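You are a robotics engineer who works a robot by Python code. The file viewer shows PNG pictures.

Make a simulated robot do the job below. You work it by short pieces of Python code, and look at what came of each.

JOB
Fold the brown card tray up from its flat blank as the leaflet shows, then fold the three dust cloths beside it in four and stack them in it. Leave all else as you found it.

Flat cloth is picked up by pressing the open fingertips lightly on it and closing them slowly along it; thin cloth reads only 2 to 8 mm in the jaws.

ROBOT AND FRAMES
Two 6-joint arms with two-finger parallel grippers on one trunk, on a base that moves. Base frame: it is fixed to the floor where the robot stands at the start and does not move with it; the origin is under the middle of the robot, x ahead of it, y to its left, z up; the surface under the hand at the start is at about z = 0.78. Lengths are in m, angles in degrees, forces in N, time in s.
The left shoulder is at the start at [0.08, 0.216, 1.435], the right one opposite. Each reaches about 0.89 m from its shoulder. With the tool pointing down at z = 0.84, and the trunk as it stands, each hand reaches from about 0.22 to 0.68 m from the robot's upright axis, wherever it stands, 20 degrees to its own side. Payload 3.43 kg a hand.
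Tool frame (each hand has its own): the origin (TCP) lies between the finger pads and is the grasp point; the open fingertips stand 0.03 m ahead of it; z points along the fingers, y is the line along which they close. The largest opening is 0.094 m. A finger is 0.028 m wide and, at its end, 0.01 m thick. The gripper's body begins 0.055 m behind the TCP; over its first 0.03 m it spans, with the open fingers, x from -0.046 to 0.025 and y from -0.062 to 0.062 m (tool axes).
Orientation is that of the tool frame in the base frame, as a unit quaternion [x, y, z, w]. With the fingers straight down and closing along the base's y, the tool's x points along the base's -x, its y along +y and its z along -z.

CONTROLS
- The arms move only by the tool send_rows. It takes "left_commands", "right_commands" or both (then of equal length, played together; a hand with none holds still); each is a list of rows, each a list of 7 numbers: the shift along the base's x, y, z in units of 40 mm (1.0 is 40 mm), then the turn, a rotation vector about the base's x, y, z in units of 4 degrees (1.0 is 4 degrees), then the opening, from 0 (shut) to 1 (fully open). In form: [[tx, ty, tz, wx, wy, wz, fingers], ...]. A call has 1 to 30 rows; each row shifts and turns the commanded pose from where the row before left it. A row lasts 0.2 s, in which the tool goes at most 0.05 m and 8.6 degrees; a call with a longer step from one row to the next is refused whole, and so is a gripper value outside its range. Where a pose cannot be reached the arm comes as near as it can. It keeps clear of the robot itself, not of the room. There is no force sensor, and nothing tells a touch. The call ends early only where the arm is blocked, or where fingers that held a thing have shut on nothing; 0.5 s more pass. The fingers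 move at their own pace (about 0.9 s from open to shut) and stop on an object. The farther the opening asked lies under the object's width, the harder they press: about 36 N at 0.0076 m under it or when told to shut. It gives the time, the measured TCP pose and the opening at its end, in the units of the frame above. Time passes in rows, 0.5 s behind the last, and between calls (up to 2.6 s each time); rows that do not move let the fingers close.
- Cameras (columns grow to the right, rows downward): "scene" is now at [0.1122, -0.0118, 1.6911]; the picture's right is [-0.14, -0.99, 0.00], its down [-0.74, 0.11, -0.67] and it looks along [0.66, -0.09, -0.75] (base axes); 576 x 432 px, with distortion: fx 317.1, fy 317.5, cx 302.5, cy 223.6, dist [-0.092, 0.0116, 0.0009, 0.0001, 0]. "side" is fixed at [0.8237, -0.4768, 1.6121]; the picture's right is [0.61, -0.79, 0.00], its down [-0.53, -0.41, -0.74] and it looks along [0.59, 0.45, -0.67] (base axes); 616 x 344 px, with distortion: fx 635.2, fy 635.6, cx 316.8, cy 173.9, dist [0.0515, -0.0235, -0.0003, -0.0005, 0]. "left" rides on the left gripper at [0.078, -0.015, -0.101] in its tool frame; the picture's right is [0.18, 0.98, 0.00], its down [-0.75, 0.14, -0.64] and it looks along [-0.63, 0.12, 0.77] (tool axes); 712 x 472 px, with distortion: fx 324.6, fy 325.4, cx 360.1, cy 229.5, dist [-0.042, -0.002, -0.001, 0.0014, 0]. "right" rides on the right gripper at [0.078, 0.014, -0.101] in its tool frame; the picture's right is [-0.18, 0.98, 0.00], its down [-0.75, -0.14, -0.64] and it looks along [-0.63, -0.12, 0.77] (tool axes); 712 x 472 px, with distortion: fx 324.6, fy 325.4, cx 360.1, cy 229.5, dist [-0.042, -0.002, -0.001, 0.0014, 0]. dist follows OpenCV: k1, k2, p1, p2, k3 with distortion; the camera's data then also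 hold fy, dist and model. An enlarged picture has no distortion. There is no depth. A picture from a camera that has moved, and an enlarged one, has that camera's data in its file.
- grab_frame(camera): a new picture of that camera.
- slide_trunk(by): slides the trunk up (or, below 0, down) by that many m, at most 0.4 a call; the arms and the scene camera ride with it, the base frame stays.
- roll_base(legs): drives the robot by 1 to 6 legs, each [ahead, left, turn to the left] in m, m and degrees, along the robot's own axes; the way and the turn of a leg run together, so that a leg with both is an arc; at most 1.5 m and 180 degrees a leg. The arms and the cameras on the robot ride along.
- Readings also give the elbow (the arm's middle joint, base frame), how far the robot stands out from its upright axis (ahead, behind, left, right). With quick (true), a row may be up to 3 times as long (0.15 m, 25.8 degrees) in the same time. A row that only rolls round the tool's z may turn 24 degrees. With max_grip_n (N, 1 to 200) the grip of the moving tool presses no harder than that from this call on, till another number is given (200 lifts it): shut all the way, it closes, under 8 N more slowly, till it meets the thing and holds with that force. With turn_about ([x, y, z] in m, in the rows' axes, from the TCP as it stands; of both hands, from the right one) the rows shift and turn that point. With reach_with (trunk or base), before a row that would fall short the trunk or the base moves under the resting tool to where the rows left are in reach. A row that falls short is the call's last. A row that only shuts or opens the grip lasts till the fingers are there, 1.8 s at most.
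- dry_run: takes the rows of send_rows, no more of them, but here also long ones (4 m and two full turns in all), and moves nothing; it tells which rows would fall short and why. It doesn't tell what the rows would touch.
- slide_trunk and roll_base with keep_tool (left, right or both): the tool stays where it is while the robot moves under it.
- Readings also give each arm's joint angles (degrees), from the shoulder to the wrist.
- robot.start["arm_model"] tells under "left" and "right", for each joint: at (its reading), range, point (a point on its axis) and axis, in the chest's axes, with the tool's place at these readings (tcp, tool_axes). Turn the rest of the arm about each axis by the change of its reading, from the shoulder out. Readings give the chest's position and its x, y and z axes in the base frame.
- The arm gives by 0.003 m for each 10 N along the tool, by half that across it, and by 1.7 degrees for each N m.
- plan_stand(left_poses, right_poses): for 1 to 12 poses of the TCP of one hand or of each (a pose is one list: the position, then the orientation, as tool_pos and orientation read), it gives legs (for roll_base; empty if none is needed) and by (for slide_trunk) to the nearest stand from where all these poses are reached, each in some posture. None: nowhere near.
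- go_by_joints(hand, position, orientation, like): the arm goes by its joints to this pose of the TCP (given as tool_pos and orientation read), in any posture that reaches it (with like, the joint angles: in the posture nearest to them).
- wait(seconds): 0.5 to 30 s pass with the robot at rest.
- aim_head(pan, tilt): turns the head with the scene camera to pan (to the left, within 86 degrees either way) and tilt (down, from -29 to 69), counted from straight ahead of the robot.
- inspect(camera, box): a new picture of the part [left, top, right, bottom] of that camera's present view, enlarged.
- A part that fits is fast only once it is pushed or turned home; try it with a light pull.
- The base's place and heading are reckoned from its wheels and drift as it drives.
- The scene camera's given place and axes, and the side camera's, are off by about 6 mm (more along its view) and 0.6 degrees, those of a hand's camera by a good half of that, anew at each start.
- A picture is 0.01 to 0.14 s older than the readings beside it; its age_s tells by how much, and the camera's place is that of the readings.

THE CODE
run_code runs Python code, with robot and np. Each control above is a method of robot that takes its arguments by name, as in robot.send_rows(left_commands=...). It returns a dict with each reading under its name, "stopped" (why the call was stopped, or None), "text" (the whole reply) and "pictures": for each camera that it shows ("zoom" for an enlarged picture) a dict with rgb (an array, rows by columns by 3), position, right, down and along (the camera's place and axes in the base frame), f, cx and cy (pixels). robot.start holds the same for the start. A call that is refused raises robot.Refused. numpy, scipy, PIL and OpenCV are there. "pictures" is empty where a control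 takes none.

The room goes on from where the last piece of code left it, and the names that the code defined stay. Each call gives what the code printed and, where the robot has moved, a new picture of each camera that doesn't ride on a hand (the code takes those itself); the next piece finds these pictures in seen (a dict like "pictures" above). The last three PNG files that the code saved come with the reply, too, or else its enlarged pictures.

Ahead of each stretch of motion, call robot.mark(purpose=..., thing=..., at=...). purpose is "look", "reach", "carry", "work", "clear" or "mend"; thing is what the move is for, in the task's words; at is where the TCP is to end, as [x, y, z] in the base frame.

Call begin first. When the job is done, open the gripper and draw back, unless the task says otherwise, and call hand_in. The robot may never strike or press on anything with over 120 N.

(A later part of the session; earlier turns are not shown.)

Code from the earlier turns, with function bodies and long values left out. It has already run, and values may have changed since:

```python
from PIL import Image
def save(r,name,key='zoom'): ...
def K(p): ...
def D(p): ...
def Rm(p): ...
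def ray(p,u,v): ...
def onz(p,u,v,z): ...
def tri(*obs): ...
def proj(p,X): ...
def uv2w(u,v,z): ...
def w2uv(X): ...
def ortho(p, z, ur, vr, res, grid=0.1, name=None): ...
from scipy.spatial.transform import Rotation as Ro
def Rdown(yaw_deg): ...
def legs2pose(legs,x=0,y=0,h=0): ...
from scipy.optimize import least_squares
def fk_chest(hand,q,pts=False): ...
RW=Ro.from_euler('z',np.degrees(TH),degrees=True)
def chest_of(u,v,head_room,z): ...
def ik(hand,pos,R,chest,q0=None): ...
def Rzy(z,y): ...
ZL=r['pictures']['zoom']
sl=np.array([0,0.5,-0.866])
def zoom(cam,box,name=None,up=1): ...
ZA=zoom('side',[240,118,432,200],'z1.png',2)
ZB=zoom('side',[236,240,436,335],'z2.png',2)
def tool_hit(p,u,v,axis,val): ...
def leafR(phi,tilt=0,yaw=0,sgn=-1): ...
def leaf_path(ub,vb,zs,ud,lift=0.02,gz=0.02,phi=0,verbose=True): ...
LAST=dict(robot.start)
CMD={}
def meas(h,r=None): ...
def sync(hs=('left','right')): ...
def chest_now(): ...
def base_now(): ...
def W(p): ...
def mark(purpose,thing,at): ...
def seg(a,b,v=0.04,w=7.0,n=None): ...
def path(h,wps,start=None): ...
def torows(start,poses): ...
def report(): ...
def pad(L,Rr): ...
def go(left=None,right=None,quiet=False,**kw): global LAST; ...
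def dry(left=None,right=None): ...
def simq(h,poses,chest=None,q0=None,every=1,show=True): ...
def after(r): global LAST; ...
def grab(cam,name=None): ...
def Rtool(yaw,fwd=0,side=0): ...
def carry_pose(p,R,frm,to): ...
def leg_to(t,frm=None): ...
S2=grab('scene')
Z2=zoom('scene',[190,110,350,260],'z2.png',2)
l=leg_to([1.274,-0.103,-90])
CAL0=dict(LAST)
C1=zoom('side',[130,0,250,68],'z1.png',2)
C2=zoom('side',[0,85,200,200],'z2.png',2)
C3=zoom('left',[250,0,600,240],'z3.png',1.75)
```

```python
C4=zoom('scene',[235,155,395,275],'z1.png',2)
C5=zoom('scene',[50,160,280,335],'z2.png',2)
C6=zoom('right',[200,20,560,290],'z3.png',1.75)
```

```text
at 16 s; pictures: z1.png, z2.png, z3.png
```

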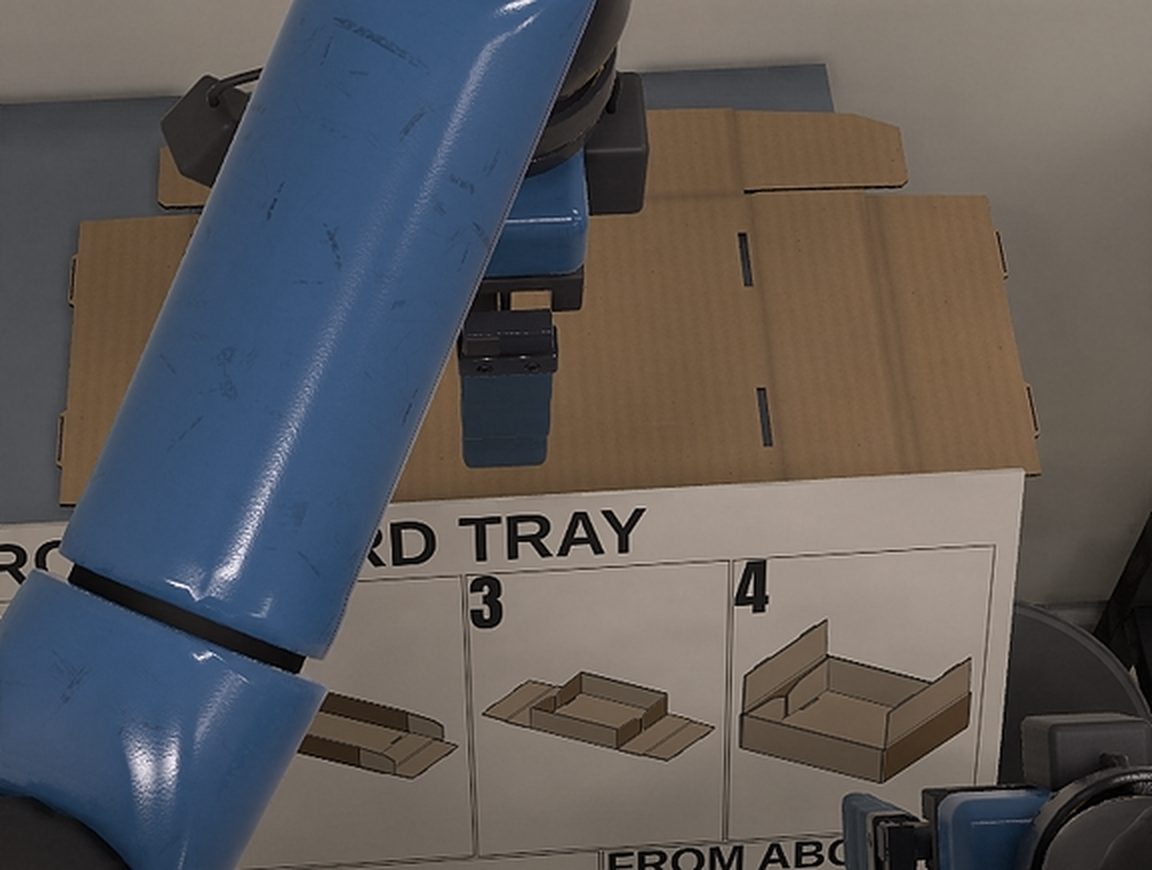

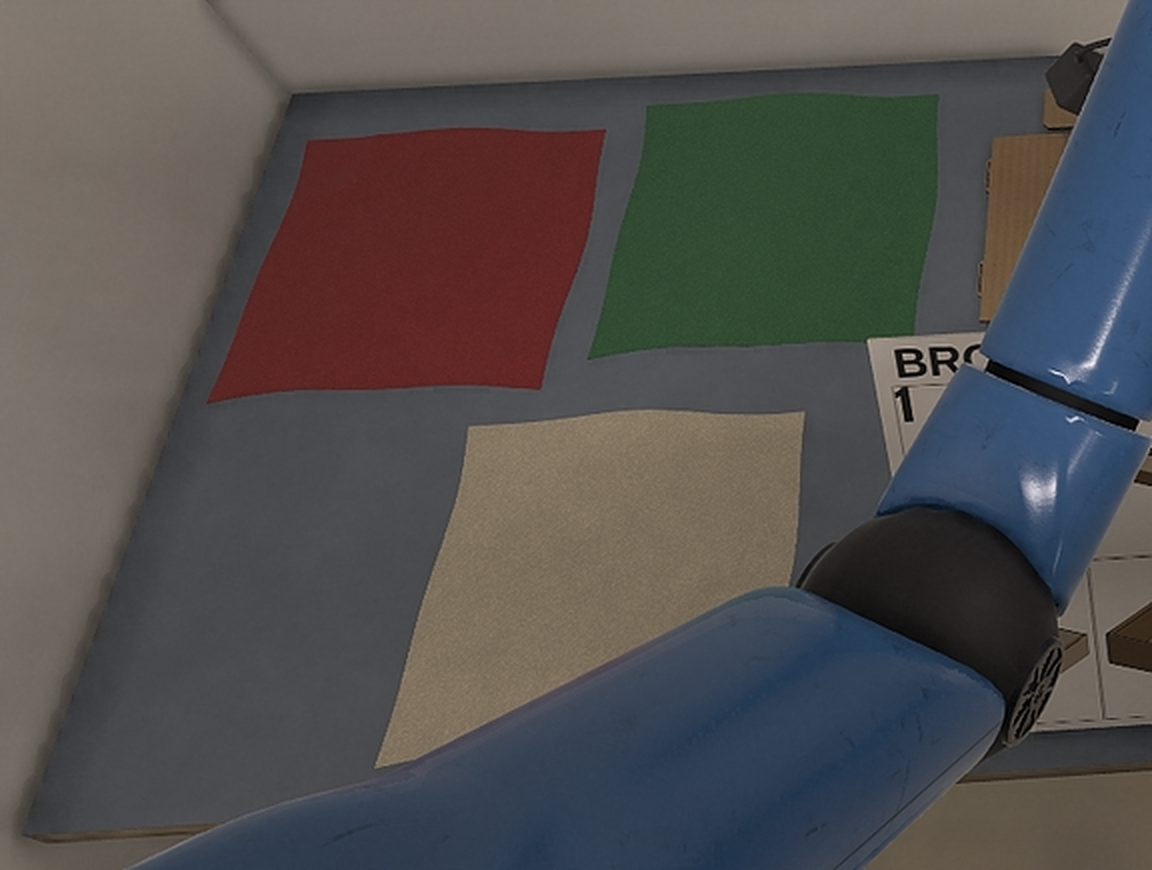

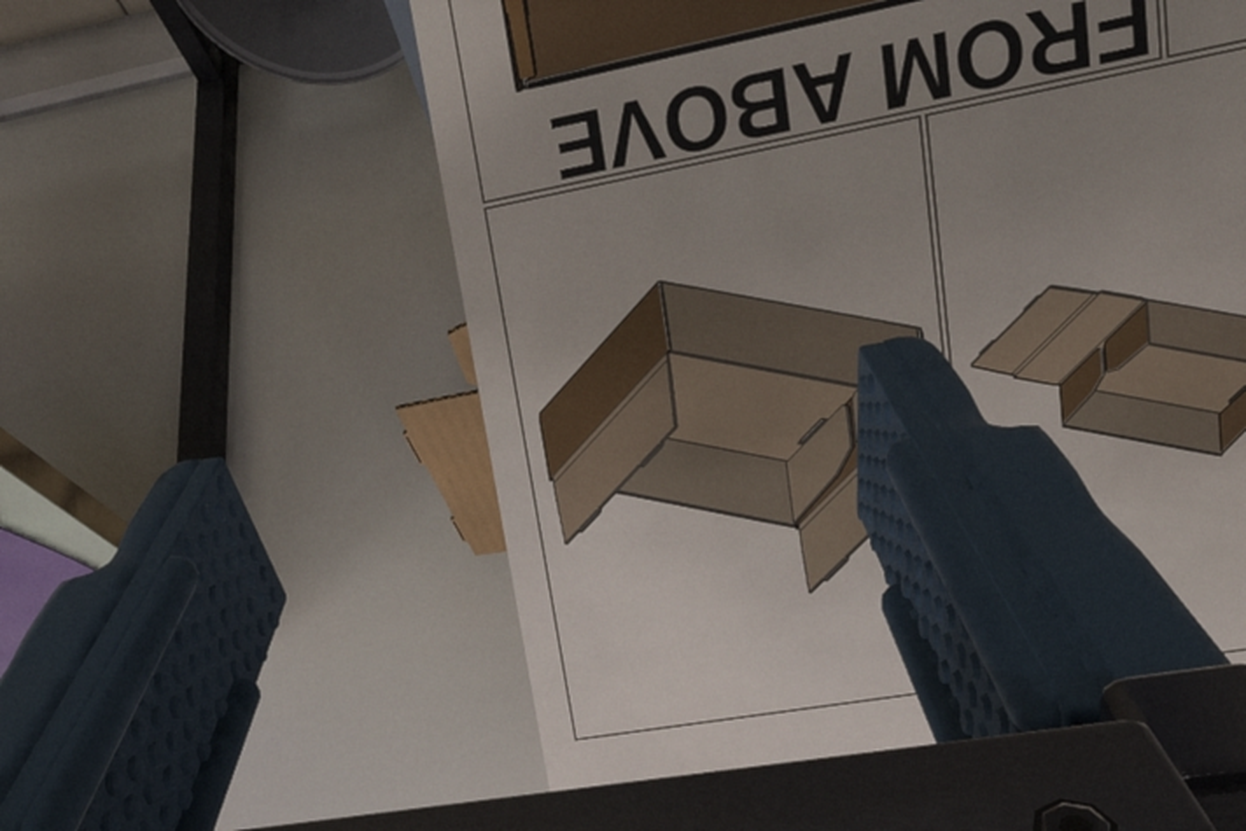

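```python
CORR={c:np.zeros(6) for c in ['side','scene','left','right']}
def fix(p,cam,c=None):
    c=CORR[cam] if c is None else c
    R=Rm(p); q=dict(p); q['position']=np.array(p['position'])+R.T@c[:3]
    R2=Ro.from_rotvec(c[3:]).as_matrix()@R; q['right'],q['down'],q['along']=R2; return q
def toolpt(r,h,x): return np.array(r[h+'_tool_pos'])+Ro.from_quat(r[h+'_orientation']).apply(x)
V={'ZA':(ZA,'side',2),'ZB':(ZB,'side',2),'ZL':(ZL,'side',1),'C1':(C1,'side',2),'C2':(C2,'side',2),'C3':(C3,'left',1.75),'C4':(C4,'scene',2),'C5':(C5,'scene',2),'C6':(C6,'right',1.75)}
tips=[('C1','left',-1,-1,371,541),('C1','left',1,-1,405,447),('C1','left',-1,1,998,498),('C2','right',1,1,458,366),('C2','right',-1,1,537,325),('C2','right',-1,-1,413,588),
('C3','left',1,1,750,608),('C3','left',-1,1,680,762),('C3','left',1,-1,31,486),('C3','left',-1,-1,37,668),('C6','right',1,1,859,347),('C6','right',-1,1,858,512),('C6','right',1,-1,223,458),('C6','right',-1,-1,286,597)]
pts={'sRna':{'ZB':(354,153),'C3':(577,572),'C4':(768,446)},'sRnb':{'ZB':(486,156),'C3':(648,581),'C4':(761,388)},'sRfa':{'ZB':(727,163),'C3':(774,600),'C4':(749,286)},'sRfb':{'ZB':(860,166),'C3':(840,608),'C4':(742,233)},
'sLfa':{'ZA':(728,416),'C3':(1037,61)},'sLfb':{'ZA':(848,419),'C3':(1122,81)},'sLnb':{'ZA':(511,411),'C3':(873,15)},'nwR':{'ZB':(27,156),'C3':(390,550)},'fwR':{'ZB':(1192,188),'C3':(994,636),'C4':(733,108)},
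'iRn':{'ZB':(233,571),'C3':(466,786),'C4':(1041,474),'C6':(396,406)},'iRf':{'ZB':(962,594),'C4':(988,196),'C6':(474,554)},'iLf':{'ZA':(903,143),'C4':(79,221)},'iLn':{'ZA':(350,131),'C4':(60,503)},'eFR':{'ZB':(1155,461),'C4':(900,127)},
'green':{'ZA':(1047,61),'C5':(938,95)},'cream':{'C1':(470,343),'C5':(375,768)},'lbase':{'ZL':(237,318),'C3':(265,619)},'ltopR':{'C2':(919,411),'C4':(1024,469)},'ltopL':{'C1':(702,85),'C5':(866,339)}}
cams=['side','scene','left','right']; pri={'side':(0.012,0.015),'scene':(0.006,0.0105),'left':(0.0035,0.006),'right':(0.0035,0.006)}
def px(v,a): s=V[v][2]; return (np.array(a)+0.5)/s-0.5
names=list(pts); X0=[tri(*[(V[v][0],*px(v,a)) for v,a in pts[n].items()])[0] for n in names]
flat=[i for i,n in enumerate(names) if n[0] in 'snfie']
def res(x,show=False):
    c={k:x[6*i:6*i+6] for i,k in enumerate(cams)}; a=x[24]; zt=x[25]; zb=x[26]; X=x[27:].reshape(-1,3); F={v:fix(V[v][0],V[v][1],c[V[v][1]]) for v in V}; r=[]
    for v,h,sx,sy,u_,v_ in tips:
        P=toolpt(CAL0,h,[sx*a,sy*0.047,zt]); d=np.linalg.norm(P-F[v]['position']); e=(proj(F[v],P)[0]-px(v,(u_,v_)))*d/F[v]['f']; r+=list(e/0.0006)
        if show: print(v,h,sx,sy,(e*1000).round(1))
    for i,n in enumerate(names):
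        for v,aa in pts[n].items():
            d=np.linalg.norm(X[i]-F[v]['position']); e=(proj(F[v],X[i])[0]-px(v,aa))*d/F[v]['f']; r+=list(e/0.0006)
            if show and np.abs(e).max()>0.001: print(n,v,(e*1000).round(1))
    r+=[(X[i,2]-zb)/0.0007 for i in flat]
    for k in cams: r+=list(c[k][:3]/pri[k][0])+list(c[k][3:]/pri[k][1])
    r+=[(a-0.0135)/0.001,(zt-0.03)/0.0005]
    return np.array(r)
s=least_squares(res,np.r_[np.zeros(24),0.0135,0.03,0.79,np.ravel(X0)],loss='soft_l1',x_scale=0.001); res(s.x,True)
cov=np.linalg.inv(s.jac.T@s.jac)
for i,k in enumerate(cams): CORR[k]=s.x[6*i:6*i+6]; print(k,CORR[k])
print(s.x[24:27],'sd zb',cov[26,26]**.5)
PT={n:w2uv(s.x[27+3*i:30+3*i]) for i,n in enumerate(names)}
for n in names: print(n,PT[n])
```

```text
C1 left -1 -1 [ 0.4 -0.6]
C1 left 1 -1 [ 0.6 -0.3]
C1 left -1 1 [-1.2 -0.2]
C2 right 1 1 [-0.6  0.5]
C2 right -1 1 [-0.4  0.6]
C2 right -1 -1 [ 0.8 -0.3]
C3 left 1 1 [-0.3 -0. ]
C3 left -1 1 [-0.3 -0. ]
C3 left 1 -1 [0.3 0.1]
C3 left -1 -1 [ 0.2 -0.2]
C6 right 1 1 [0.1 0.1]
C6 right -1 1 [-0.1 -0.3]
C6 right 1 -1 [-0.1 -0. ]
C6 right -1 -1 [0.2 0.1]
iRn C3 [-1.   0.1]
side [ 0.0035  0.0053  0.0009  0.0018  0.0038 -0.0018]
scene [-0.0015  0.0032 -0.0007  0.0071 -0.0012  0.0036]
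left [-0.0004 -0.0017  0.0036  0.001  -0.0061 -0.0024]
right [ 0.0022  0.0007  0.0014  0.0011 -0.002   0.0032]
[0.0134 0.0301 0.7797] sd zb 0.0016136344364633558
sRna [ 1.0767 -0.8283  0.78  ]
sRnb [ 1.076  -0.8645  0.7799]
sRfa [ 1.0739 -0.9308  0.78  ]
sRfb [ 1.0734 -0.9671  0.7798]
sLfa [ 1.2973 -0.9367  0.78  ]
sLfb [ 1.297  -0.973   0.7796]
sLnb [ 1.2996 -0.8704  0.7797]
nwR [ 1.0759 -0.7383  0.7793]
fwR [ 1.0673 -1.0576  0.7792]
iRn [ 0.9405 -0.8036  0.7794]
iRf [ 0.9349 -0.9848  0.7799]
iLf [ 1.4342 -0.9982  0.7795]
iLn [ 1.4379 -0.8161  0.7801]
eFR [ 0.9755 -1.0372  0.7799]
green [ 1.4832 -1.0501  0.7763]
cream [ 1.8209 -0.4961  0.7782]
lbase [ 1.0335 -0.686   0.7799]
ltopR [ 1.0339 -0.6447  1.0429]
ltopL [ 1.4543 -0.6438  1.0408]
at 16 s; pictures: none, as the robot has not moved
```

```python
_grab=grab; _zoom=zoom
def grab(cam,name=None): return fix(_grab(cam,name),cam)
def zoom(cam,box,name=None,up=1): return fix(_zoom(cam,box,name,up),cam)
LTOP=np.array([1.244,-0.6425,1.043]); LG=LTOP+0.014*sl
PA=path('left',[(LG-0.06*np.array([0,0.15,-0.98]),leafR(0,-22),0.8,0.03),(LG-0.028*np.array([0,0.3,-0.95]),leafR(0,-9),0.6,0.03),(LG,leafR(0),0.35,0.02,5)])
o=simq('left',PA); dry(PA)
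UD=1.735
def leaf_carry(g,ud,lift=0.022):
    P=[]
    for s_ in np.linspace(0,1,17)[1:]:
        P.append((g+[(ud-g[0])*s_,-0.008-0.055*(1-(2*s_-1)**2),lift],leafR(0),0.0))
    return P
PC=[(LG+[0,-0.008,0.022],leafR(0),0.)]+leaf_carry(LG,UD)+[(LG+[UD-LG[0],0,0],leafR(0),0.)]
simq('left',PC,q0=o[-1][0],every=2); dry(PA+PC)
```

```text
0 [ 1.235  -0.6631  1.1079] [ -27.   33.   79.    1. -114.  -63.] err 0.0 0.0 elbow [ 1.38 -0.4   1.23]
1 [ 1.244  -0.6445  1.0897] [ -25.   32.   77.    4. -115.  -62.] err 5.2 1.1 elbow [ 1.38 -0.39  1.22]
2 [ 1.244  -0.6442  1.0736] [ -24.   35.   67.    7. -115.  -63.] err 5.5 0.8 elbow [ 1.38 -0.41  1.23]
3 [ 1.244  -0.6439  1.0575] [ -24.   39.   57.    9. -115.  -63.] err 1.3 0.1 elbow [ 1.38 -0.43  1.25]
4 [ 1.244  -0.6397  1.0442] [ -23.   42.   49.   11. -114.  -64.] err 0.0 0.0 elbow [ 1.37 -0.44  1.26]
5 [ 1.244  -0.6355  1.0309] [ -23.   46.   38.   12. -111.  -65.] err 0.0 0.0 elbow [ 1.37 -0.45  1.28]
dry: left hand would fall short: row 2 (row 2: joint 5 at its end (1 is at the shoulder); short by 0.009 m and 2.0 degrees; another posture of the arm reaches the last pose; with reach_with the robot looks for a place from which the rows are in reach)
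0 [ 1.244  -0.6435  1.0529] [ -22.   47.   40.   13. -114.  -65.] err 0.0 0.0 elbow [ 1.37 -0.46  1.29]
2 [ 1.3054 -0.6676  1.0529] [ -16.   47.   39.    9. -115.  -71.] err 0.0 0.0 elbow [ 1.4  -0.47  1.29]
4 [ 1.3668 -0.6847  1.0529] [ -10.   48.   38.    6. -115.  -78.] err 0.0 0.0 elbow [ 1.43 -0.48  1.29]
6 [ 1.4281 -0.6951  1.0529] [  -4.   48.   36.    3. -115.  -85.] err 0.0 0.0 elbow [ 1.46 -0.49  1.3 ]
8 [ 1.4895 -0.6985  1.0529] [   1.   49.   35.   -0. -114.  -91.] err 0.0 0.0 elbow [ 1.49 -0.49  1.3 ]
10 [ 1.5509 -0.6951  1.0529] [   7.   49.   35.   -4. -114.  -97.] err 0.0 0.0 elbow [ 1.52 -0.49  1.3 ]
12 [ 1.6122 -0.6847  1.0529] [  13.   49.   35.   -7. -113. -103.] err 0.0 0.0 elbow [ 1.55 -0.48  1.3 ]
14 [ 1.6736 -0.6676  1.0529] [  19.   49.   35.  -10. -113. -110.] err 0.0 0.0 elbow [ 1.58 -0.47  1.3 ]
16 [ 1.735  -0.6435  1.0529] [  25.   49.   35.  -13. -111. -116.] err 0.0 0.0 elbow [ 1.61 -0.46  1.3 ]
17 [ 1.735  -0.6355  1.0309] [  26.   48.   32.  -13. -108. -116.] err 0.0 0.0 elbow [ 1.61 -0.46  1.3 ]
dry: left hand would fall short: row 2 (row 2: joint 5 at its end (1 is at the shoulder); short by 0.009 m and 2.0 degrees; another posture of the arm reaches the last pose; with reach_with the robot looks for a place from which the rows are in reach)
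at 16 s; pictures: scene, side
```

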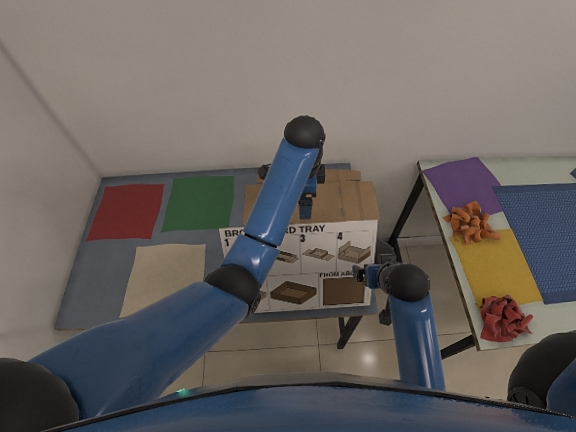

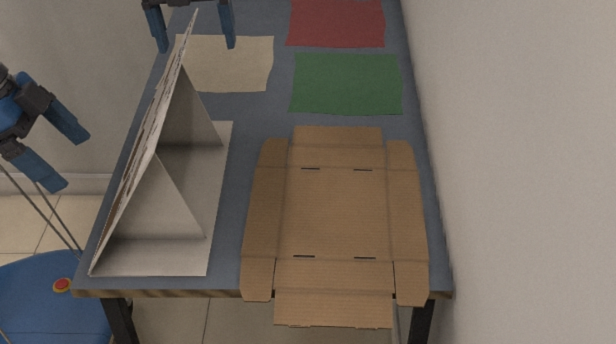

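```python
LG=LTOP+0.024*sl
PA=path('left',[([1.24,-0.652,1.088],leafR(0,-28),0.85,0.03),([1.244,-0.640,1.052],leafR(0,-15),0.7,0.03),(LG,leafR(0),0.4,0.02,5)])
o=simq('left',PA); dry(PA)
def leaf_carry(g,ud,lift=0.02,bulge=0.062):
    P=[]
    for s_ in np.linspace(0,1,17)[1:]:
        P.append((g+[(ud-g[0])*s_,-0.014-bulge*(1-(2*s_-1)**2),lift],leafR(0),0.0))
    return P
PC=[(LG+[0,-0.004,0.01],leafR(0),0.),(LG+[0,-0.014,0.02],leafR(0),0.)]+leaf_carry(LG,UD)+[(LG+[UD-LG[0],-0.004,0.01],leafR(0),0.),(LG+[UD-LG[0],0,0],leafR(0),0.)]
simq('left',PC,q0=o[-1][0],every=2); dry(PA+PC)
```

```text
0 [ 1.233  -0.6668  1.1071] [ -27.   32.   81.   -1. -112.  -63.] err 0.0 0.0 elbow [ 1.38 -0.39  1.22]
1 [ 1.24  -0.652  1.088] [ -27.   31.   80.    1. -112.  -62.] err 0.0 0.0 elbow [ 1.38 -0.38  1.22]
2 [ 1.242 -0.646  1.07 ] [ -26.   32.   73.    4. -113.  -62.] err 0.0 0.0 elbow [ 1.38 -0.39  1.22]
3 [ 1.244 -0.64   1.052] [ -25.   35.   66.    7. -114.  -63.] err 0.0 0.0 elbow [ 1.38 -0.4   1.23]
4 [ 1.244  -0.6368  1.0421] [ -24.   37.   58.    9. -113.  -63.] err 0.0 0.0 elbow [ 1.38 -0.42  1.24]
5 [ 1.244  -0.6337  1.0321] [ -23.   40.   50.   11. -113.  -64.] err 0.0 0.0 elbow [ 1.37 -0.43  1.26]
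6 [ 1.244  -0.6305  1.0222] [ -23.   45.   38.   12. -110.  -65.] err 0.0 0.0 elbow [ 1.37 -0.45  1.28]
dry: every row is in reach
0 [ 1.244  -0.6345  1.0322] [ -23.   45.   39.   12. -112.  -65.] err 0.0 0.0 elbow [ 1.37 -0.45  1.28]
2 [ 1.2747 -0.659   1.0422] [ -19.   49.   34.   11. -111.  -69.] err 0.0 0.0 elbow [ 1.38 -0.47  1.3 ]
4 [ 1.3361 -0.6823  1.0422] [ -13.   51.   30.    7. -110.  -76.] err 0.0 0.0 elbow [ 1.41 -0.49  1.31]
6 [ 1.3974 -0.6978  1.0422] [  -7.   53.   26.    4. -108.  -82.] err 0.0 0.0 elbow [ 1.44 -0.5   1.32]
8 [ 1.4588 -0.7055  1.0422] [  -1.   55.   22.    1. -107.  -88.] err 0.0 0.0 elbow [ 1.47 -0.51  1.33]
10 [ 1.5202 -0.7055  1.0422] [   4.   55.   20.   -2. -106.  -94.] err 0.0 0.0 elbow [ 1.5  -0.51  1.33]
12 [ 1.5816 -0.6978  1.0422] [  10.   55.   22.   -5. -106. -100.] err 0.0 0.0 elbow [ 1.53 -0.5   1.33]
14 [ 1.6429 -0.6823  1.0422] [  16.   53.   25.   -8. -107. -106.] err 0.0 0.0 elbow [ 1.56 -0.49  1.32]
16 [ 1.7043 -0.659   1.0422] [  22.   51.   28.  -11. -108. -112.] err 0.0 0.0 elbow [ 1.59 -0.48  1.31]
18 [ 1.735  -0.6345  1.0322] [  26.   48.   34.  -13. -109. -116.] err 0.0 0.0 elbow [ 1.6  -0.46  1.29]
19 [ 1.735  -0.6305  1.0222] [  26.   47.   33.  -13. -107. -116.] err 0.0 0.0 elbow [ 1.6  -0.46  1.29]
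dry: every row is in reach
at 16 s; pictures: scene, side
```

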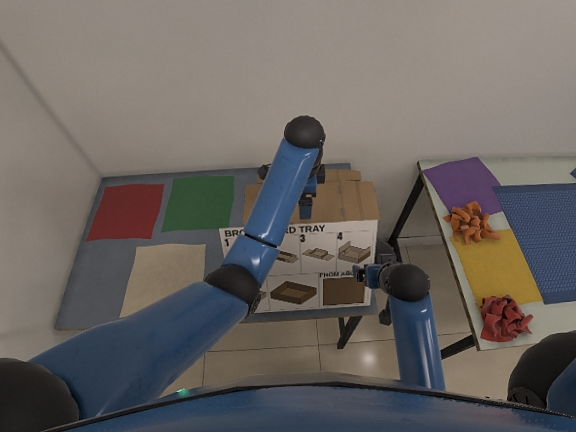

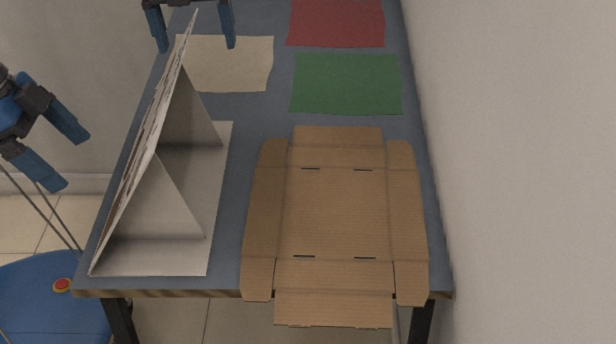

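```python
mark('reach','leaflet',LG)
B0=zoom('side',[70,200,250,300])
go(PA+[(LG,leafR(0),0.0)])
mark('carry','leaflet, aside for the folding',LG+[UD-LG[0],0,0])
go([(LG+[0,-0.002,0.006],leafR(0),0.0)])
B1=zoom('side',[70,200,250,300])
Image.fromarray(np.vstack([B0['rgb'],B1['rgb']])).save('z1.png')
grab('left','z2.png');
```

```text
left [ 1.246  -0.6317  1.0221] err mm [ 2.  -1.2 -0.1] deg 0.3 w 0.007 q [-22.9, 44.3, 0.0, 38.9, 12.6, -110.5, -64.8]
right [ 1.0564 -0.5049  1.0313] err mm [ 1.5 -1.2 -0.1] deg 0.1 w 0.094 q [-2.3, -21.9, 0.0, 127.8, -1.2, -75.9, 2.4]
t 18.8 chest z 1.5076 stopped None
left [ 1.2459 -0.6339  1.0267] err mm [ 1.9 -1.4 -1.5] deg 0.4 w 0.007 q [-22.9, 44.1, 0.0, 40.3, 12.5, -111.4, -64.6]
right [ 1.0563 -0.5055  1.0311] err mm [ 1.4 -1.8 -0.3] deg 0.2 w 0.094 q [-2.3, -21.9, 0.0, 127.8, -1.2, -76.0, 2.4]
t 19.4 chest z 1.5076 stopped None
at 19 s; pictures: scene, side, z1.png, z2.png
```

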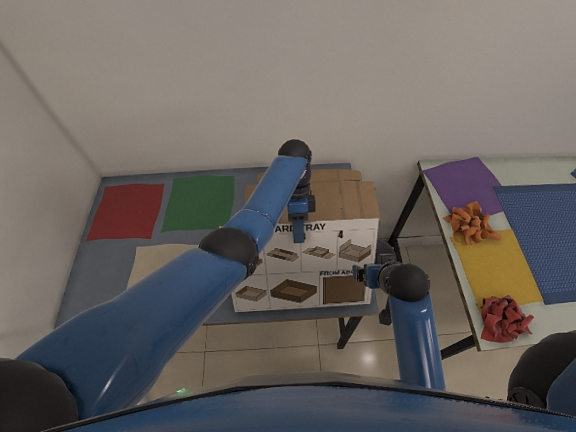

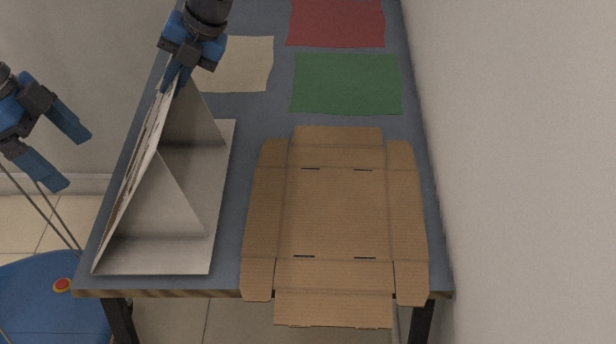

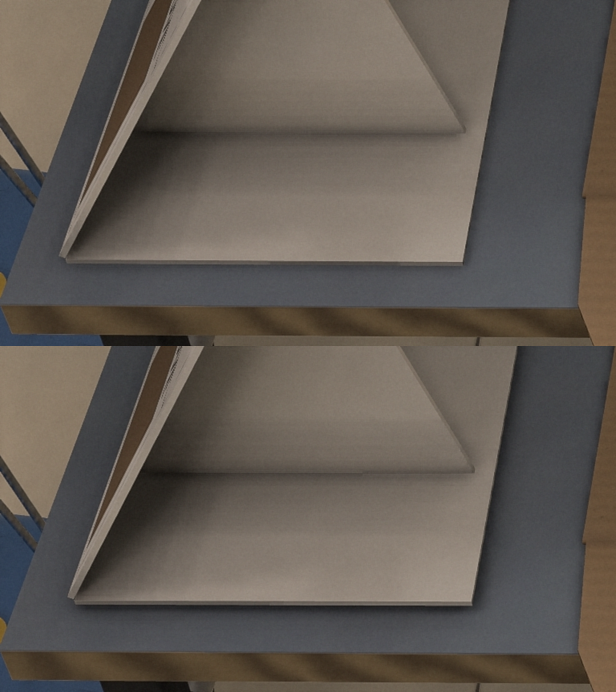

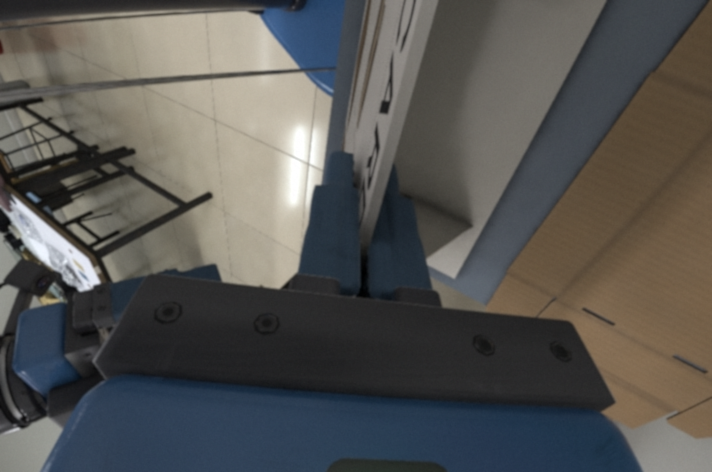

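```python
OFF=np.array([0.0016,-0.0015,0])   # the base settled by this much after its reading
for h in CMD: CMD[h]=(CMD[h][0]+OFF,CMD[h][1],CMD[h][2])
LG0=LG+OFF   # where the leaflet was gripped
LD=LG0+[UD-LG[0],0,0]
PC=[(LG0+[0,-0.008,0.014],leafR(0),0.),(LG0+[0.006,-0.016,0.021],leafR(0),0.)]+leaf_carry(LG0,LD[0],0.021,0.058)+[(LD+[0,-0.004,0.012],leafR(0),0.),(LD+[0,0,0.006],leafR(0),0.),(LD+[0,0,0.003],leafR(0),0.)]
dry(PC); go(PC)
zoom('side',[130,0,330,112],'z1.png',2); grab('left','z2.png');
```

```text
dry: every row is in reach
left [ 1.736  -0.6319  1.0247] err mm [-0.6  0.1 -0.5] deg 0.2 w 0.007 q [25.8, 46.5, 0.0, 35.2, -12.7, -108.9, -116.3]
right [ 1.0568 -0.5053  1.0311] err mm [ 0.3 -0.2 -0.3] deg 0.2 w 0.094 q [-2.3, -21.9, 0.0, 127.8, -1.2, -75.9, 2.4]
t 24.6 chest z 1.5076 stopped None
at 25 s; pictures: scene, side, z1.png, z2.png
```

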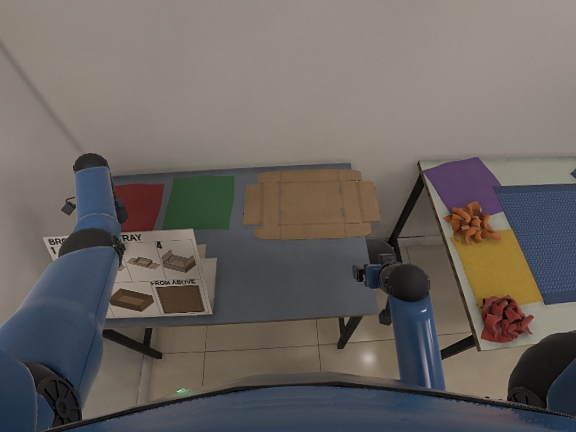

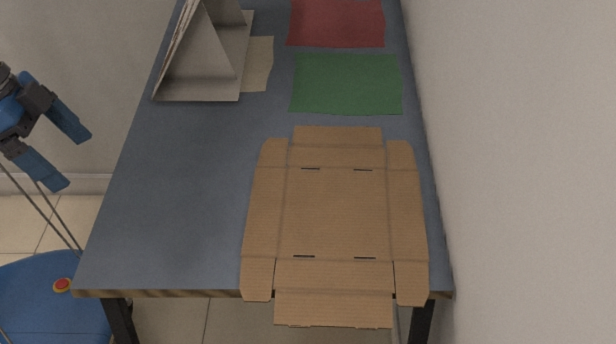

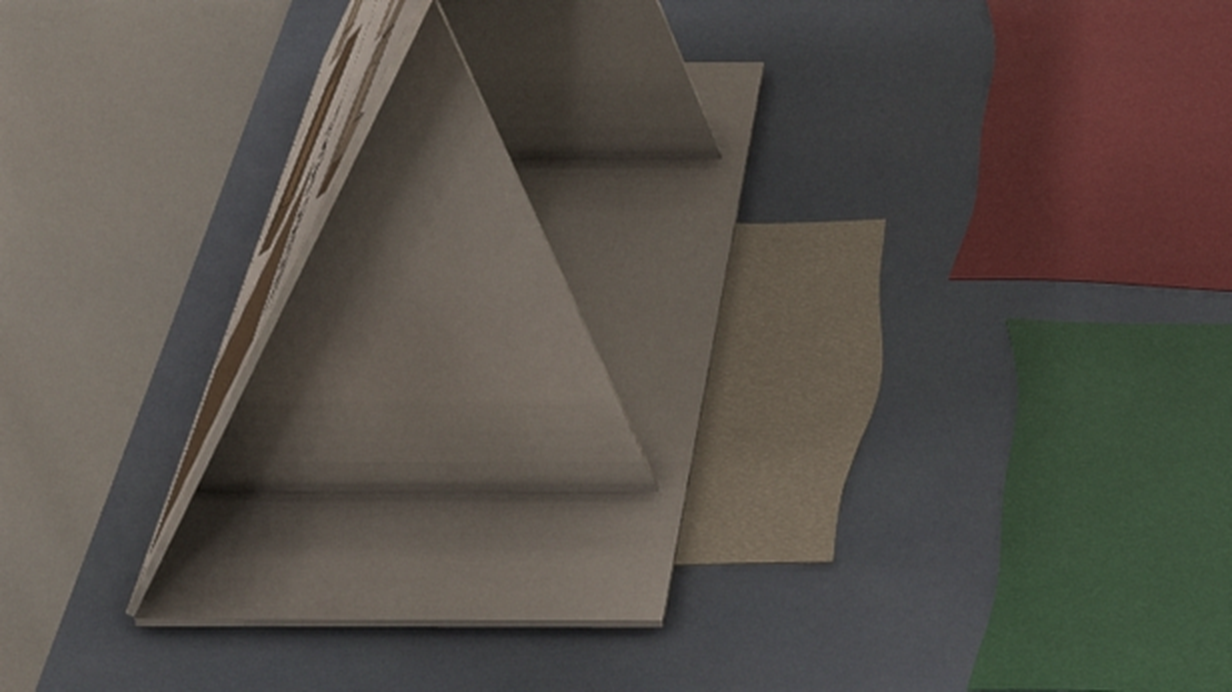

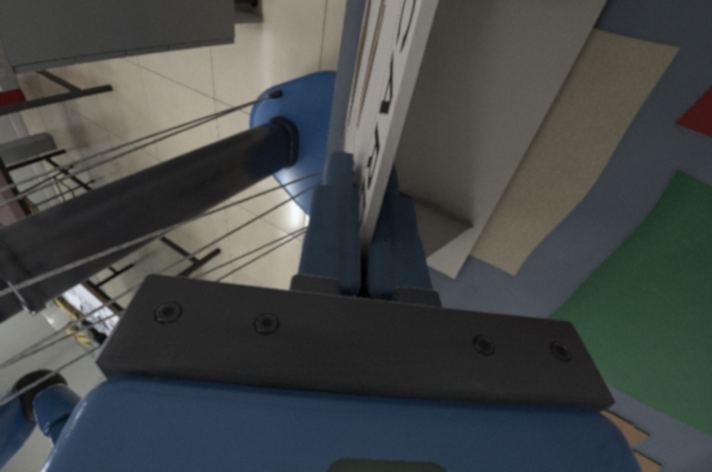

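```python
CAL0=dict(CAL0)
for h in ('left','right'): CAL0[h+'_tool_pos']=list(np.array(CAL0[h+'_tool_pos'])+RW.apply(OFF))
s=least_squares(res,s.x,loss='soft_l1',x_scale=0.001)
for i,k in enumerate(cams): CORR[k]=s.x[6*i:6*i+6]; print(k,CORR[k])
print(s.x[24:27]); PT={n:w2uv(s.x[27+3*i:30+3*i]) for i,n in enumerate(names)}
for n in ['sRna','sRfb','sLfb','iRn','iLf','ltopR','ltopL']: print(n,PT[n])
ZB0=s.x[26]
Zs=zoom('scene',[235,150,395,250])
ortho(Zs,ZB0,(0.9,1.5),(-1.1,-0.7),0.0005,0.05,'z1.png')
Zt=zoom('scene',[210,230,400,340])
ortho(Zt,ZB0-0.0028,(0.9,1.5),(-0.75,-0.4),0.0005,0.05,'z2.png')
Zu=zoom('side',[60,230,460,335])
ortho(Zu,ZB0-0.0028,(0.9,1.15),(-1.1,-0.4),0.0007,0.05,'z3.png');
```

```text
side [ 0.0046  0.0041  0.0019  0.0019  0.0034 -0.0015]
scene [-0.0026  0.0022 -0.0001  0.0069 -0.0006  0.0035]
left [ 0.0012 -0.0027  0.0029  0.0007 -0.0065 -0.0025]
right [ 0.004   0.0009  0.0025  0.0011 -0.0023  0.0031]
[0.0134 0.03   0.7797]
sRna [ 1.0784 -0.8299  0.78  ]
sRfb [ 1.0751 -0.9688  0.7797]
sLfb [ 1.2988 -0.9747  0.7795]
iRn [ 0.9422 -0.8052  0.7793]
iLf [ 1.436  -0.9999  0.7794]
ltopR [ 1.0354 -0.6462  1.0429]
ltopL [ 1.4559 -0.6453  1.0408]
at 25 s; pictures: z1.png, z2.png, z3.png
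```

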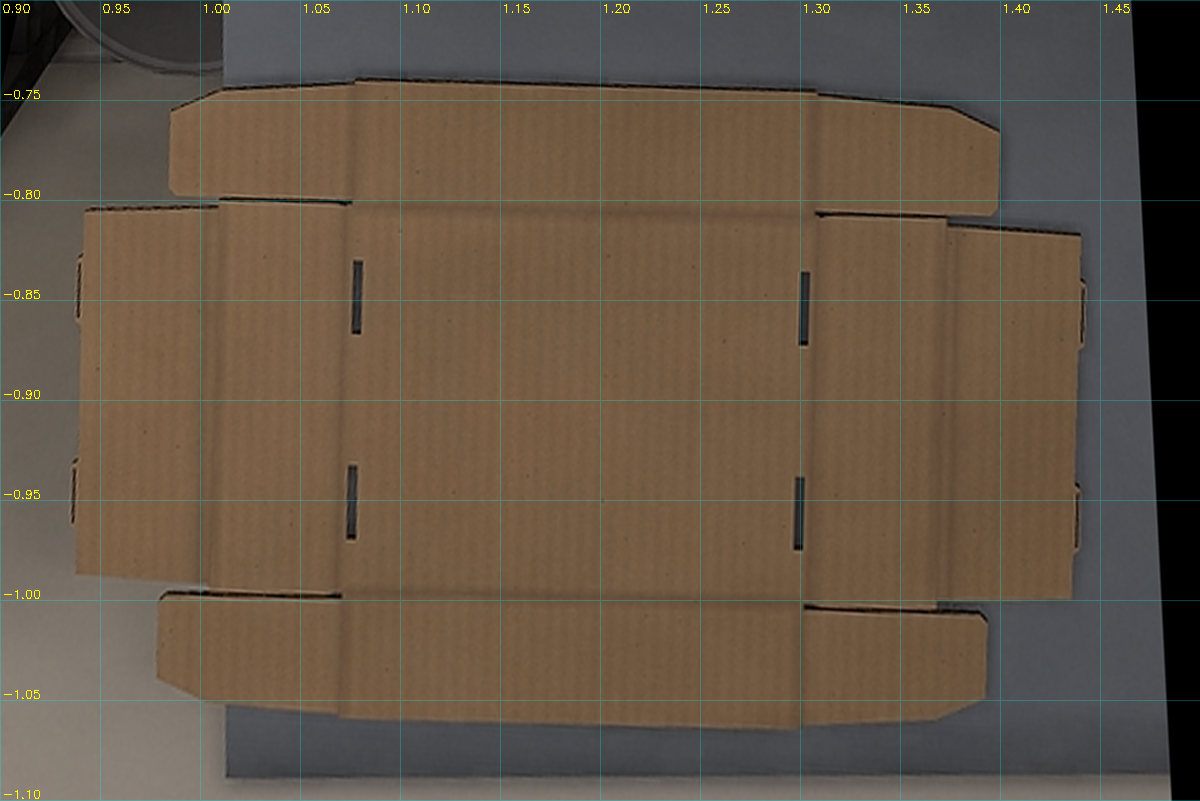

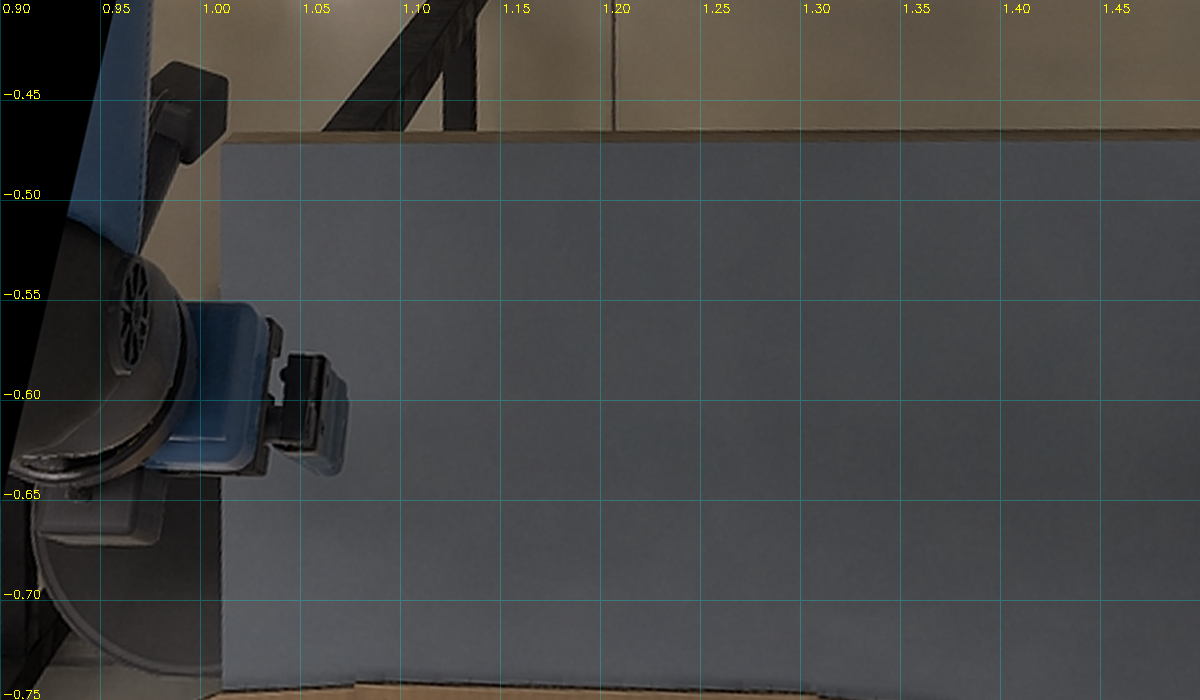

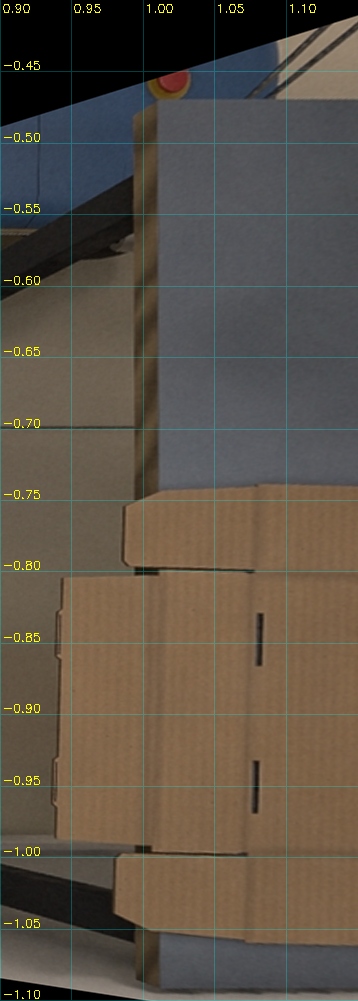

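```python
ZT=0.7773; ZC=0.7795; TK=0.0022
BX=dict(u=1.1885,v=-0.902,yaw=-1.5,z=ZC)
def Bp(p,B=None):
    B=B or BX; return Ro.from_euler('z',B['yaw'],degrees=True).apply(np.array(p,float))+[B['u'],B['v'],B['z']]
def BR(R,B=None):
    B=B or BX; return Ro.from_euler('z',B['yaw'],degrees=True)*R
def at(point,R,c,op): return (np.array(point,float)-R.apply(c),R,op)
def wall_sweep(side,X,beta,th_end,B,s0=0.018,H=0.0627,step=8,beta_end=None):
    """side=+1 near wall, -1 far wall; closed fingers, y along u; returns poses"""
    out=[]; beta_end=beta if beta_end is None else beta_end
    c=np.array([-side*0.0137,0,0.03])
    def pose(y,z,b):  # leading tip corner at (y outward of crease, z above card top)
        R=BR(Rtool(0,side*b),B); return at(Bp([X,side*(0.097+y),z],B),R,c,0.0)
    b=np.radians(beta)
    out.append(pose(H+0.003-s0*np.sin(b),-TK-s0*np.cos(b)-0.004,beta))
    for th in list(np.arange(0,th_end,step))+[th_end]:
        bb=beta+(beta_end-beta)*np.clip((th-40)/50,0,1); b=np.radians(bb); t=np.radians(th)
        e=np.array([np.cos(t),np.sin(t)]); n=np.array([np.sin(t),-np.cos(t)])
        if th<90-bb: p=H*e+TK*n-s0*np.array([np.sin(b),np.cos(b)])
        else: p=(H-s0)*e+TK*n
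        out.append(pose(p[0],p[1],bb))
    return out
cH=np.array([0,-0.009,0.0295])
for zs in [1.245]:
    ch=chest_now(); ch[0][2]=zs
    print('drag'); B1=dict(BX,u=1.081,v=-0.575)
    simq('left',[at(Bp([0.045,0.015,0]),Rtool(-90,36),cH,0),at(Bp([0.045,0.015,0],B1),Rtool(-90,0),cH,0)],ch,[-20,50,0,30,0,-60,-70])
    print('near'); simq('right',wall_sweep(1,-0.03,35,125,B1),ch,[0,-40,0,130,0,-60,0],every=4)
    print('far'); simq('right',wall_sweep(-1,-0.095,27,125,B1,beta_end=10),ch,[0,50,0,30,0,-100,0],every=4)
    B1=dict(BX,u=1.081,v=-0.54)
    print('near'); simq('right',wall_sweep(1,-0.03,30,125,B1),ch,[0,-40,0,130,0,-60,0],every=4)
    print('far'); simq('right',wall_sweep(-1,-0.095,27,125,B1,beta_end=10),ch,[0,50,0,30,0,-100,0],every=4)
Zo=zoom('scene',[400,150,576,360]); ortho(Zo,0.777,(0.5,1.1),(-1.0,-0.3),0.001,0.05,'z1.png');
```

```text
drag
0 [ 1.2339 -0.8781  0.8087] [-23.  51.  32. -18. -51. -59.] err 0.0 0.0 elbow [ 1.36 -0.47  1.05]
1 [ 1.1264 -0.5702  0.809 ] [ -43.   29.   80.   -0. -109.  -47.] err 0.0 0.0 elbow [ 1.34 -0.34  0.95]
near
0 [ 1.0557 -0.3935  0.7753] [ -5. -45. 138.  -4. -58.   7.] err 0.0 0.0 elbow [1.03 0.04 0.96]
4 [ 1.0555 -0.401   0.805 ] [ -5. -44. 143.  -3. -65.   6.] err 0.0 0.0 elbow [1.04 0.04 0.96]
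8 [ 1.055 -0.422  0.832] [ -4. -39. 146.  -3. -73.   4.] err 0.0 0.0 elbow [1.04 0.01 0.94]
12 [ 1.0544 -0.4451  0.8408] [ -3. -33. 146.  -2. -77.   4.] err 0.0 0.0 elbow [ 1.05 -0.02  0.92]
16 [ 1.0538 -0.4693  0.836 ] [ -2. -29. 143.  -2. -79.   3.] err 0.0 0.0 elbow [ 1.05 -0.05  0.91]
17 [ 1.0537 -0.4727  0.8341] [ -2. -28. 142.  -2. -79.   3.] err 0.0 0.0 elbow [ 1.05 -0.05  0.91]
far
0 [ 0.9813 -0.7528  0.7778] [  6.  61.  12.  -2. -95.  -5.] err 17.8 5.2 elbow [ 1.02 -0.52  1.1 ]
1 [ 0.9814 -0.7498  0.7818] [  6.  61.  12.  -2. -96.  -5.] err 15.7 4.6 elbow [ 1.01 -0.52  1.1 ]
2 [ 0.9814 -0.7495  0.7905] [  6.  62.  12.  -2. -97.  -5.] err 14.0 4.1 elbow [ 1.01 -0.52  1.11]
3 [ 0.9814 -0.748   0.7991] [  6.  62.  12.  -2. -98.  -5.] err 11.7 3.4 elbow [ 1.01 -0.52  1.11]
4 [ 0.9815 -0.7453  0.8075] [   6.   63.   12.   -2. -100.   -5.] err 9.0 2.6 elbow [ 1.01 -0.53  1.11]
5 [ 0.9816 -0.7414  0.8153] [   6.   63.   12.   -2. -101.   -5.] err 5.9 1.7 elbow [ 1.01 -0.53  1.12]
6 [ 0.9817 -0.7366  0.8226] [   6.   64.   12.   -2. -102.   -5.] err 2.4 0.7 elbow [ 1.01 -0.53  1.12]
8 [ 0.9821 -0.7235  0.8364] [   6.   50.   43.   -2. -115.   -6.] err 6.5 0.4 elbow [ 1.02 -0.49  1.04]
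9 [ 0.9823 -0.7158  0.8418] [   6.   48.   48.   -2. -115.   -6.] err 17.2 0.2 elbow [ 1.02 -0.48  1.03]
10 [ 0.9825 -0.7074  0.8462] [   6.   43.   57.   -2. -115.   -6.] err 25.1 1.5 elbow [ 1.02 -0.46  1.01]
11 [ 0.9827 -0.6997  0.8491] [   7.   38.   67.   -2. -115.   -6.] err 26.9 3.7 elbow [ 1.02 -0.44  0.98]
12 [ 0.9829 -0.6923  0.851 ] [   7.   34.   75.   -1. -115.   -6.] err 25.1 5.0 elbow [ 1.02 -0.42  0.97]
13 [ 0.9831 -0.6857  0.8514] [   7.   32.   79.   -1. -115.   -7.] err 25.7 5.7 elbow [ 1.02 -0.41  0.96]
14 [ 0.9832 -0.6795  0.8506] [   7.   31.   81.   -1. -115.   -7.] err 26.9 6.4 elbow [ 1.02 -0.4   0.95]
15 [ 0.9834 -0.6735  0.8489] [   7.   29.   83.   -1. -115.   -7.] err 27.6 6.9 elbow [ 1.02 -0.39  0.95]
16 [ 0.9835 -0.6677  0.8465] [   7.   28.   85.   -1. -115.   -7.] err 27.7 7.2 elbow [ 1.03 -0.39  0.94]
17 [ 0.9836 -0.6643  0.8445] [   7.   27.   85.   -1. -115.   -7.] err 27.5 7.4 elbow [ 1.03 -0.38  0.94]
near
0 [ 1.0557 -0.3587  0.7768] [ -6. -49. 141.  -4. -62.   8.] err 0.0 0.0 elbow [1.03 0.06 0.98]
4 [ 1.0555 -0.3662  0.8065] [ -5. -48. 146.  -3. -69.   7.] err 0.0 0.0 elbow [1.03 0.05 0.97]
5 [ 1.0554 -0.3701  0.8144] [ -5. -47. 147.  -3. -70.   6.] err 2.0 0.1 elbow [1.03 0.05 0.97]
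6 [ 1.0553 -0.375   0.8217] [ -5. -46. 147.  -3. -71.   6.] err 7.1 0.4 elbow [1.03 0.04 0.97]
7 [ 1.0552 -0.3808  0.8282] [ -5. -44. 147.  -3. -73.   6.] err 11.2 0.6 elbow [1.04 0.04 0.96]
8 [ 1.055  -0.3875  0.8338] [ -4. -42. 147.  -3. -74.   5.] err 14.0 0.6 elbow [1.04 0.03 0.95]
9 [ 1.0548 -0.3938  0.8378] [ -4. -40. 147.  -3. -76.   5.] err 15.4 0.6 elbow [1.04 0.02 0.95]
10 [ 1.0547 -0.3995  0.8405] [ -4. -39. 147.  -3. -78.   5.] err 15.4 0.4 elbow [1.04 0.01 0.94]
11 [ 1.0545 -0.4055  0.8423] [ -4. -37. 147.  -2. -79.   4.] err 14.5 0.3 elbow [1.04 0.   0.93]
12 [ 1.0544 -0.4116  0.8432] [ -3. -36. 147.  -2. -81.   4.] err 12.5 0.2 elbow [ 1.04 -0.01  0.93]
13 [ 1.0542 -0.4179  0.8433] [ -3. -35. 147.  -2. -82.   4.] err 9.6 0.1 elbow [ 1.04 -0.01  0.93]
14 [ 1.054  -0.4241  0.8425] [ -3. -34. 147.  -2. -84.   3.] err 5.8 0.1 elbow [ 1.05 -0.02  0.92]
15 [ 1.0539 -0.4301  0.8409] [ -3. -33. 147.  -2. -84.   3.] err 1.3 0.0 elbow [ 1.05 -0.02  0.92]
16 [ 1.0537 -0.4358  0.8384] [ -2. -32. 146.  -2. -85.   3.] err 0.0 0.0 elbow [ 1.05 -0.03  0.92]
17 [ 1.0536 -0.4392  0.8365] [ -2. -31. 146.  -2. -85.   3.] err 0.0 0.0 elbow [ 1.05 -0.03  0.92]
far
0 [ 0.9813 -0.7178  0.7778] [  6.  60.  12.  -2. -98.  -5.] err 2.3 0.7 elbow [ 1.01 -0.52  1.09]
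4 [ 0.9815 -0.7103  0.8075] [   6.   51.   36.   -3. -114.   -6.] err 0.0 0.0 elbow [ 1.02 -0.49  1.05]
5 [ 0.9816 -0.7064  0.8153] [   6.   51.   37.   -3. -115.   -6.] err 3.7 0.4 elbow [ 1.02 -0.49  1.04]
6 [ 0.9817 -0.7016  0.8226] [   6.   52.   35.   -3. -115.   -6.] err 10.5 1.3 elbow [ 1.02 -0.49  1.05]
7 [ 0.9819 -0.6955  0.8299] [   6.   51.   38.   -3. -115.   -6.] err 22.0 2.1 elbow [ 1.02 -0.49  1.05]
8 [ 0.9821 -0.6885  0.8364] [   6.   48.   44.   -2. -115.   -6.] err 34.2 1.7 elbow [ 1.02 -0.48  1.03]
9 [ 0.9823 -0.6808  0.8418] [   7.   41.   58.   -2. -115.   -7.] err 42.8 2.9 elbow [ 1.02 -0.45  1.  ]
10 [ 0.9825 -0.6724  0.8462] [   7.   34.   73.   -2. -115.   -7.] err 40.8 7.3 elbow [ 1.02 -0.42  0.96]
11 [ 0.9827 -0.6647  0.8491] [   7.   29.   82.   -2. -115.   -7.] err 36.8 8.9 elbow [ 1.02 -0.39  0.95]
12 [ 0.9829 -0.6573  0.851 ] [   7.   26.   88.   -2. -115.   -7.] err 32.6 9.3 elbow [ 1.03 -0.38  0.93]
13 [ 0.9831 -0.6507  0.8514] [   7.   24.   91.   -1. -115.   -7.] err 32.2 9.7 elbow [ 1.03 -0.37  0.93]
14 [ 0.9832 -0.6445  0.8506] [   7.   23.   93.   -1. -115.   -7.] err 32.6 10.2 elbow [ 1.03 -0.36  0.92]
15 [ 0.9834 -0.6385  0.8489] [   7.   21.   94.   -2. -115.   -7.] err 32.7 10.5 elbow [ 1.03 -0.35  0.92]
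16 [ 0.9835 -0.6327  0.8465] [   8.   20.   96.   -2. -115.   -7.] err 32.4 10.7 elbow [ 1.03 -0.35  0.92]
17 [ 0.9836 -0.6293  0.8445] [   8.   19.   96.   -2. -115.   -8.] err 32.1 10.7 elbow [ 1.03 -0.34  0.92]
at 25 s; pictures: z1.png
```

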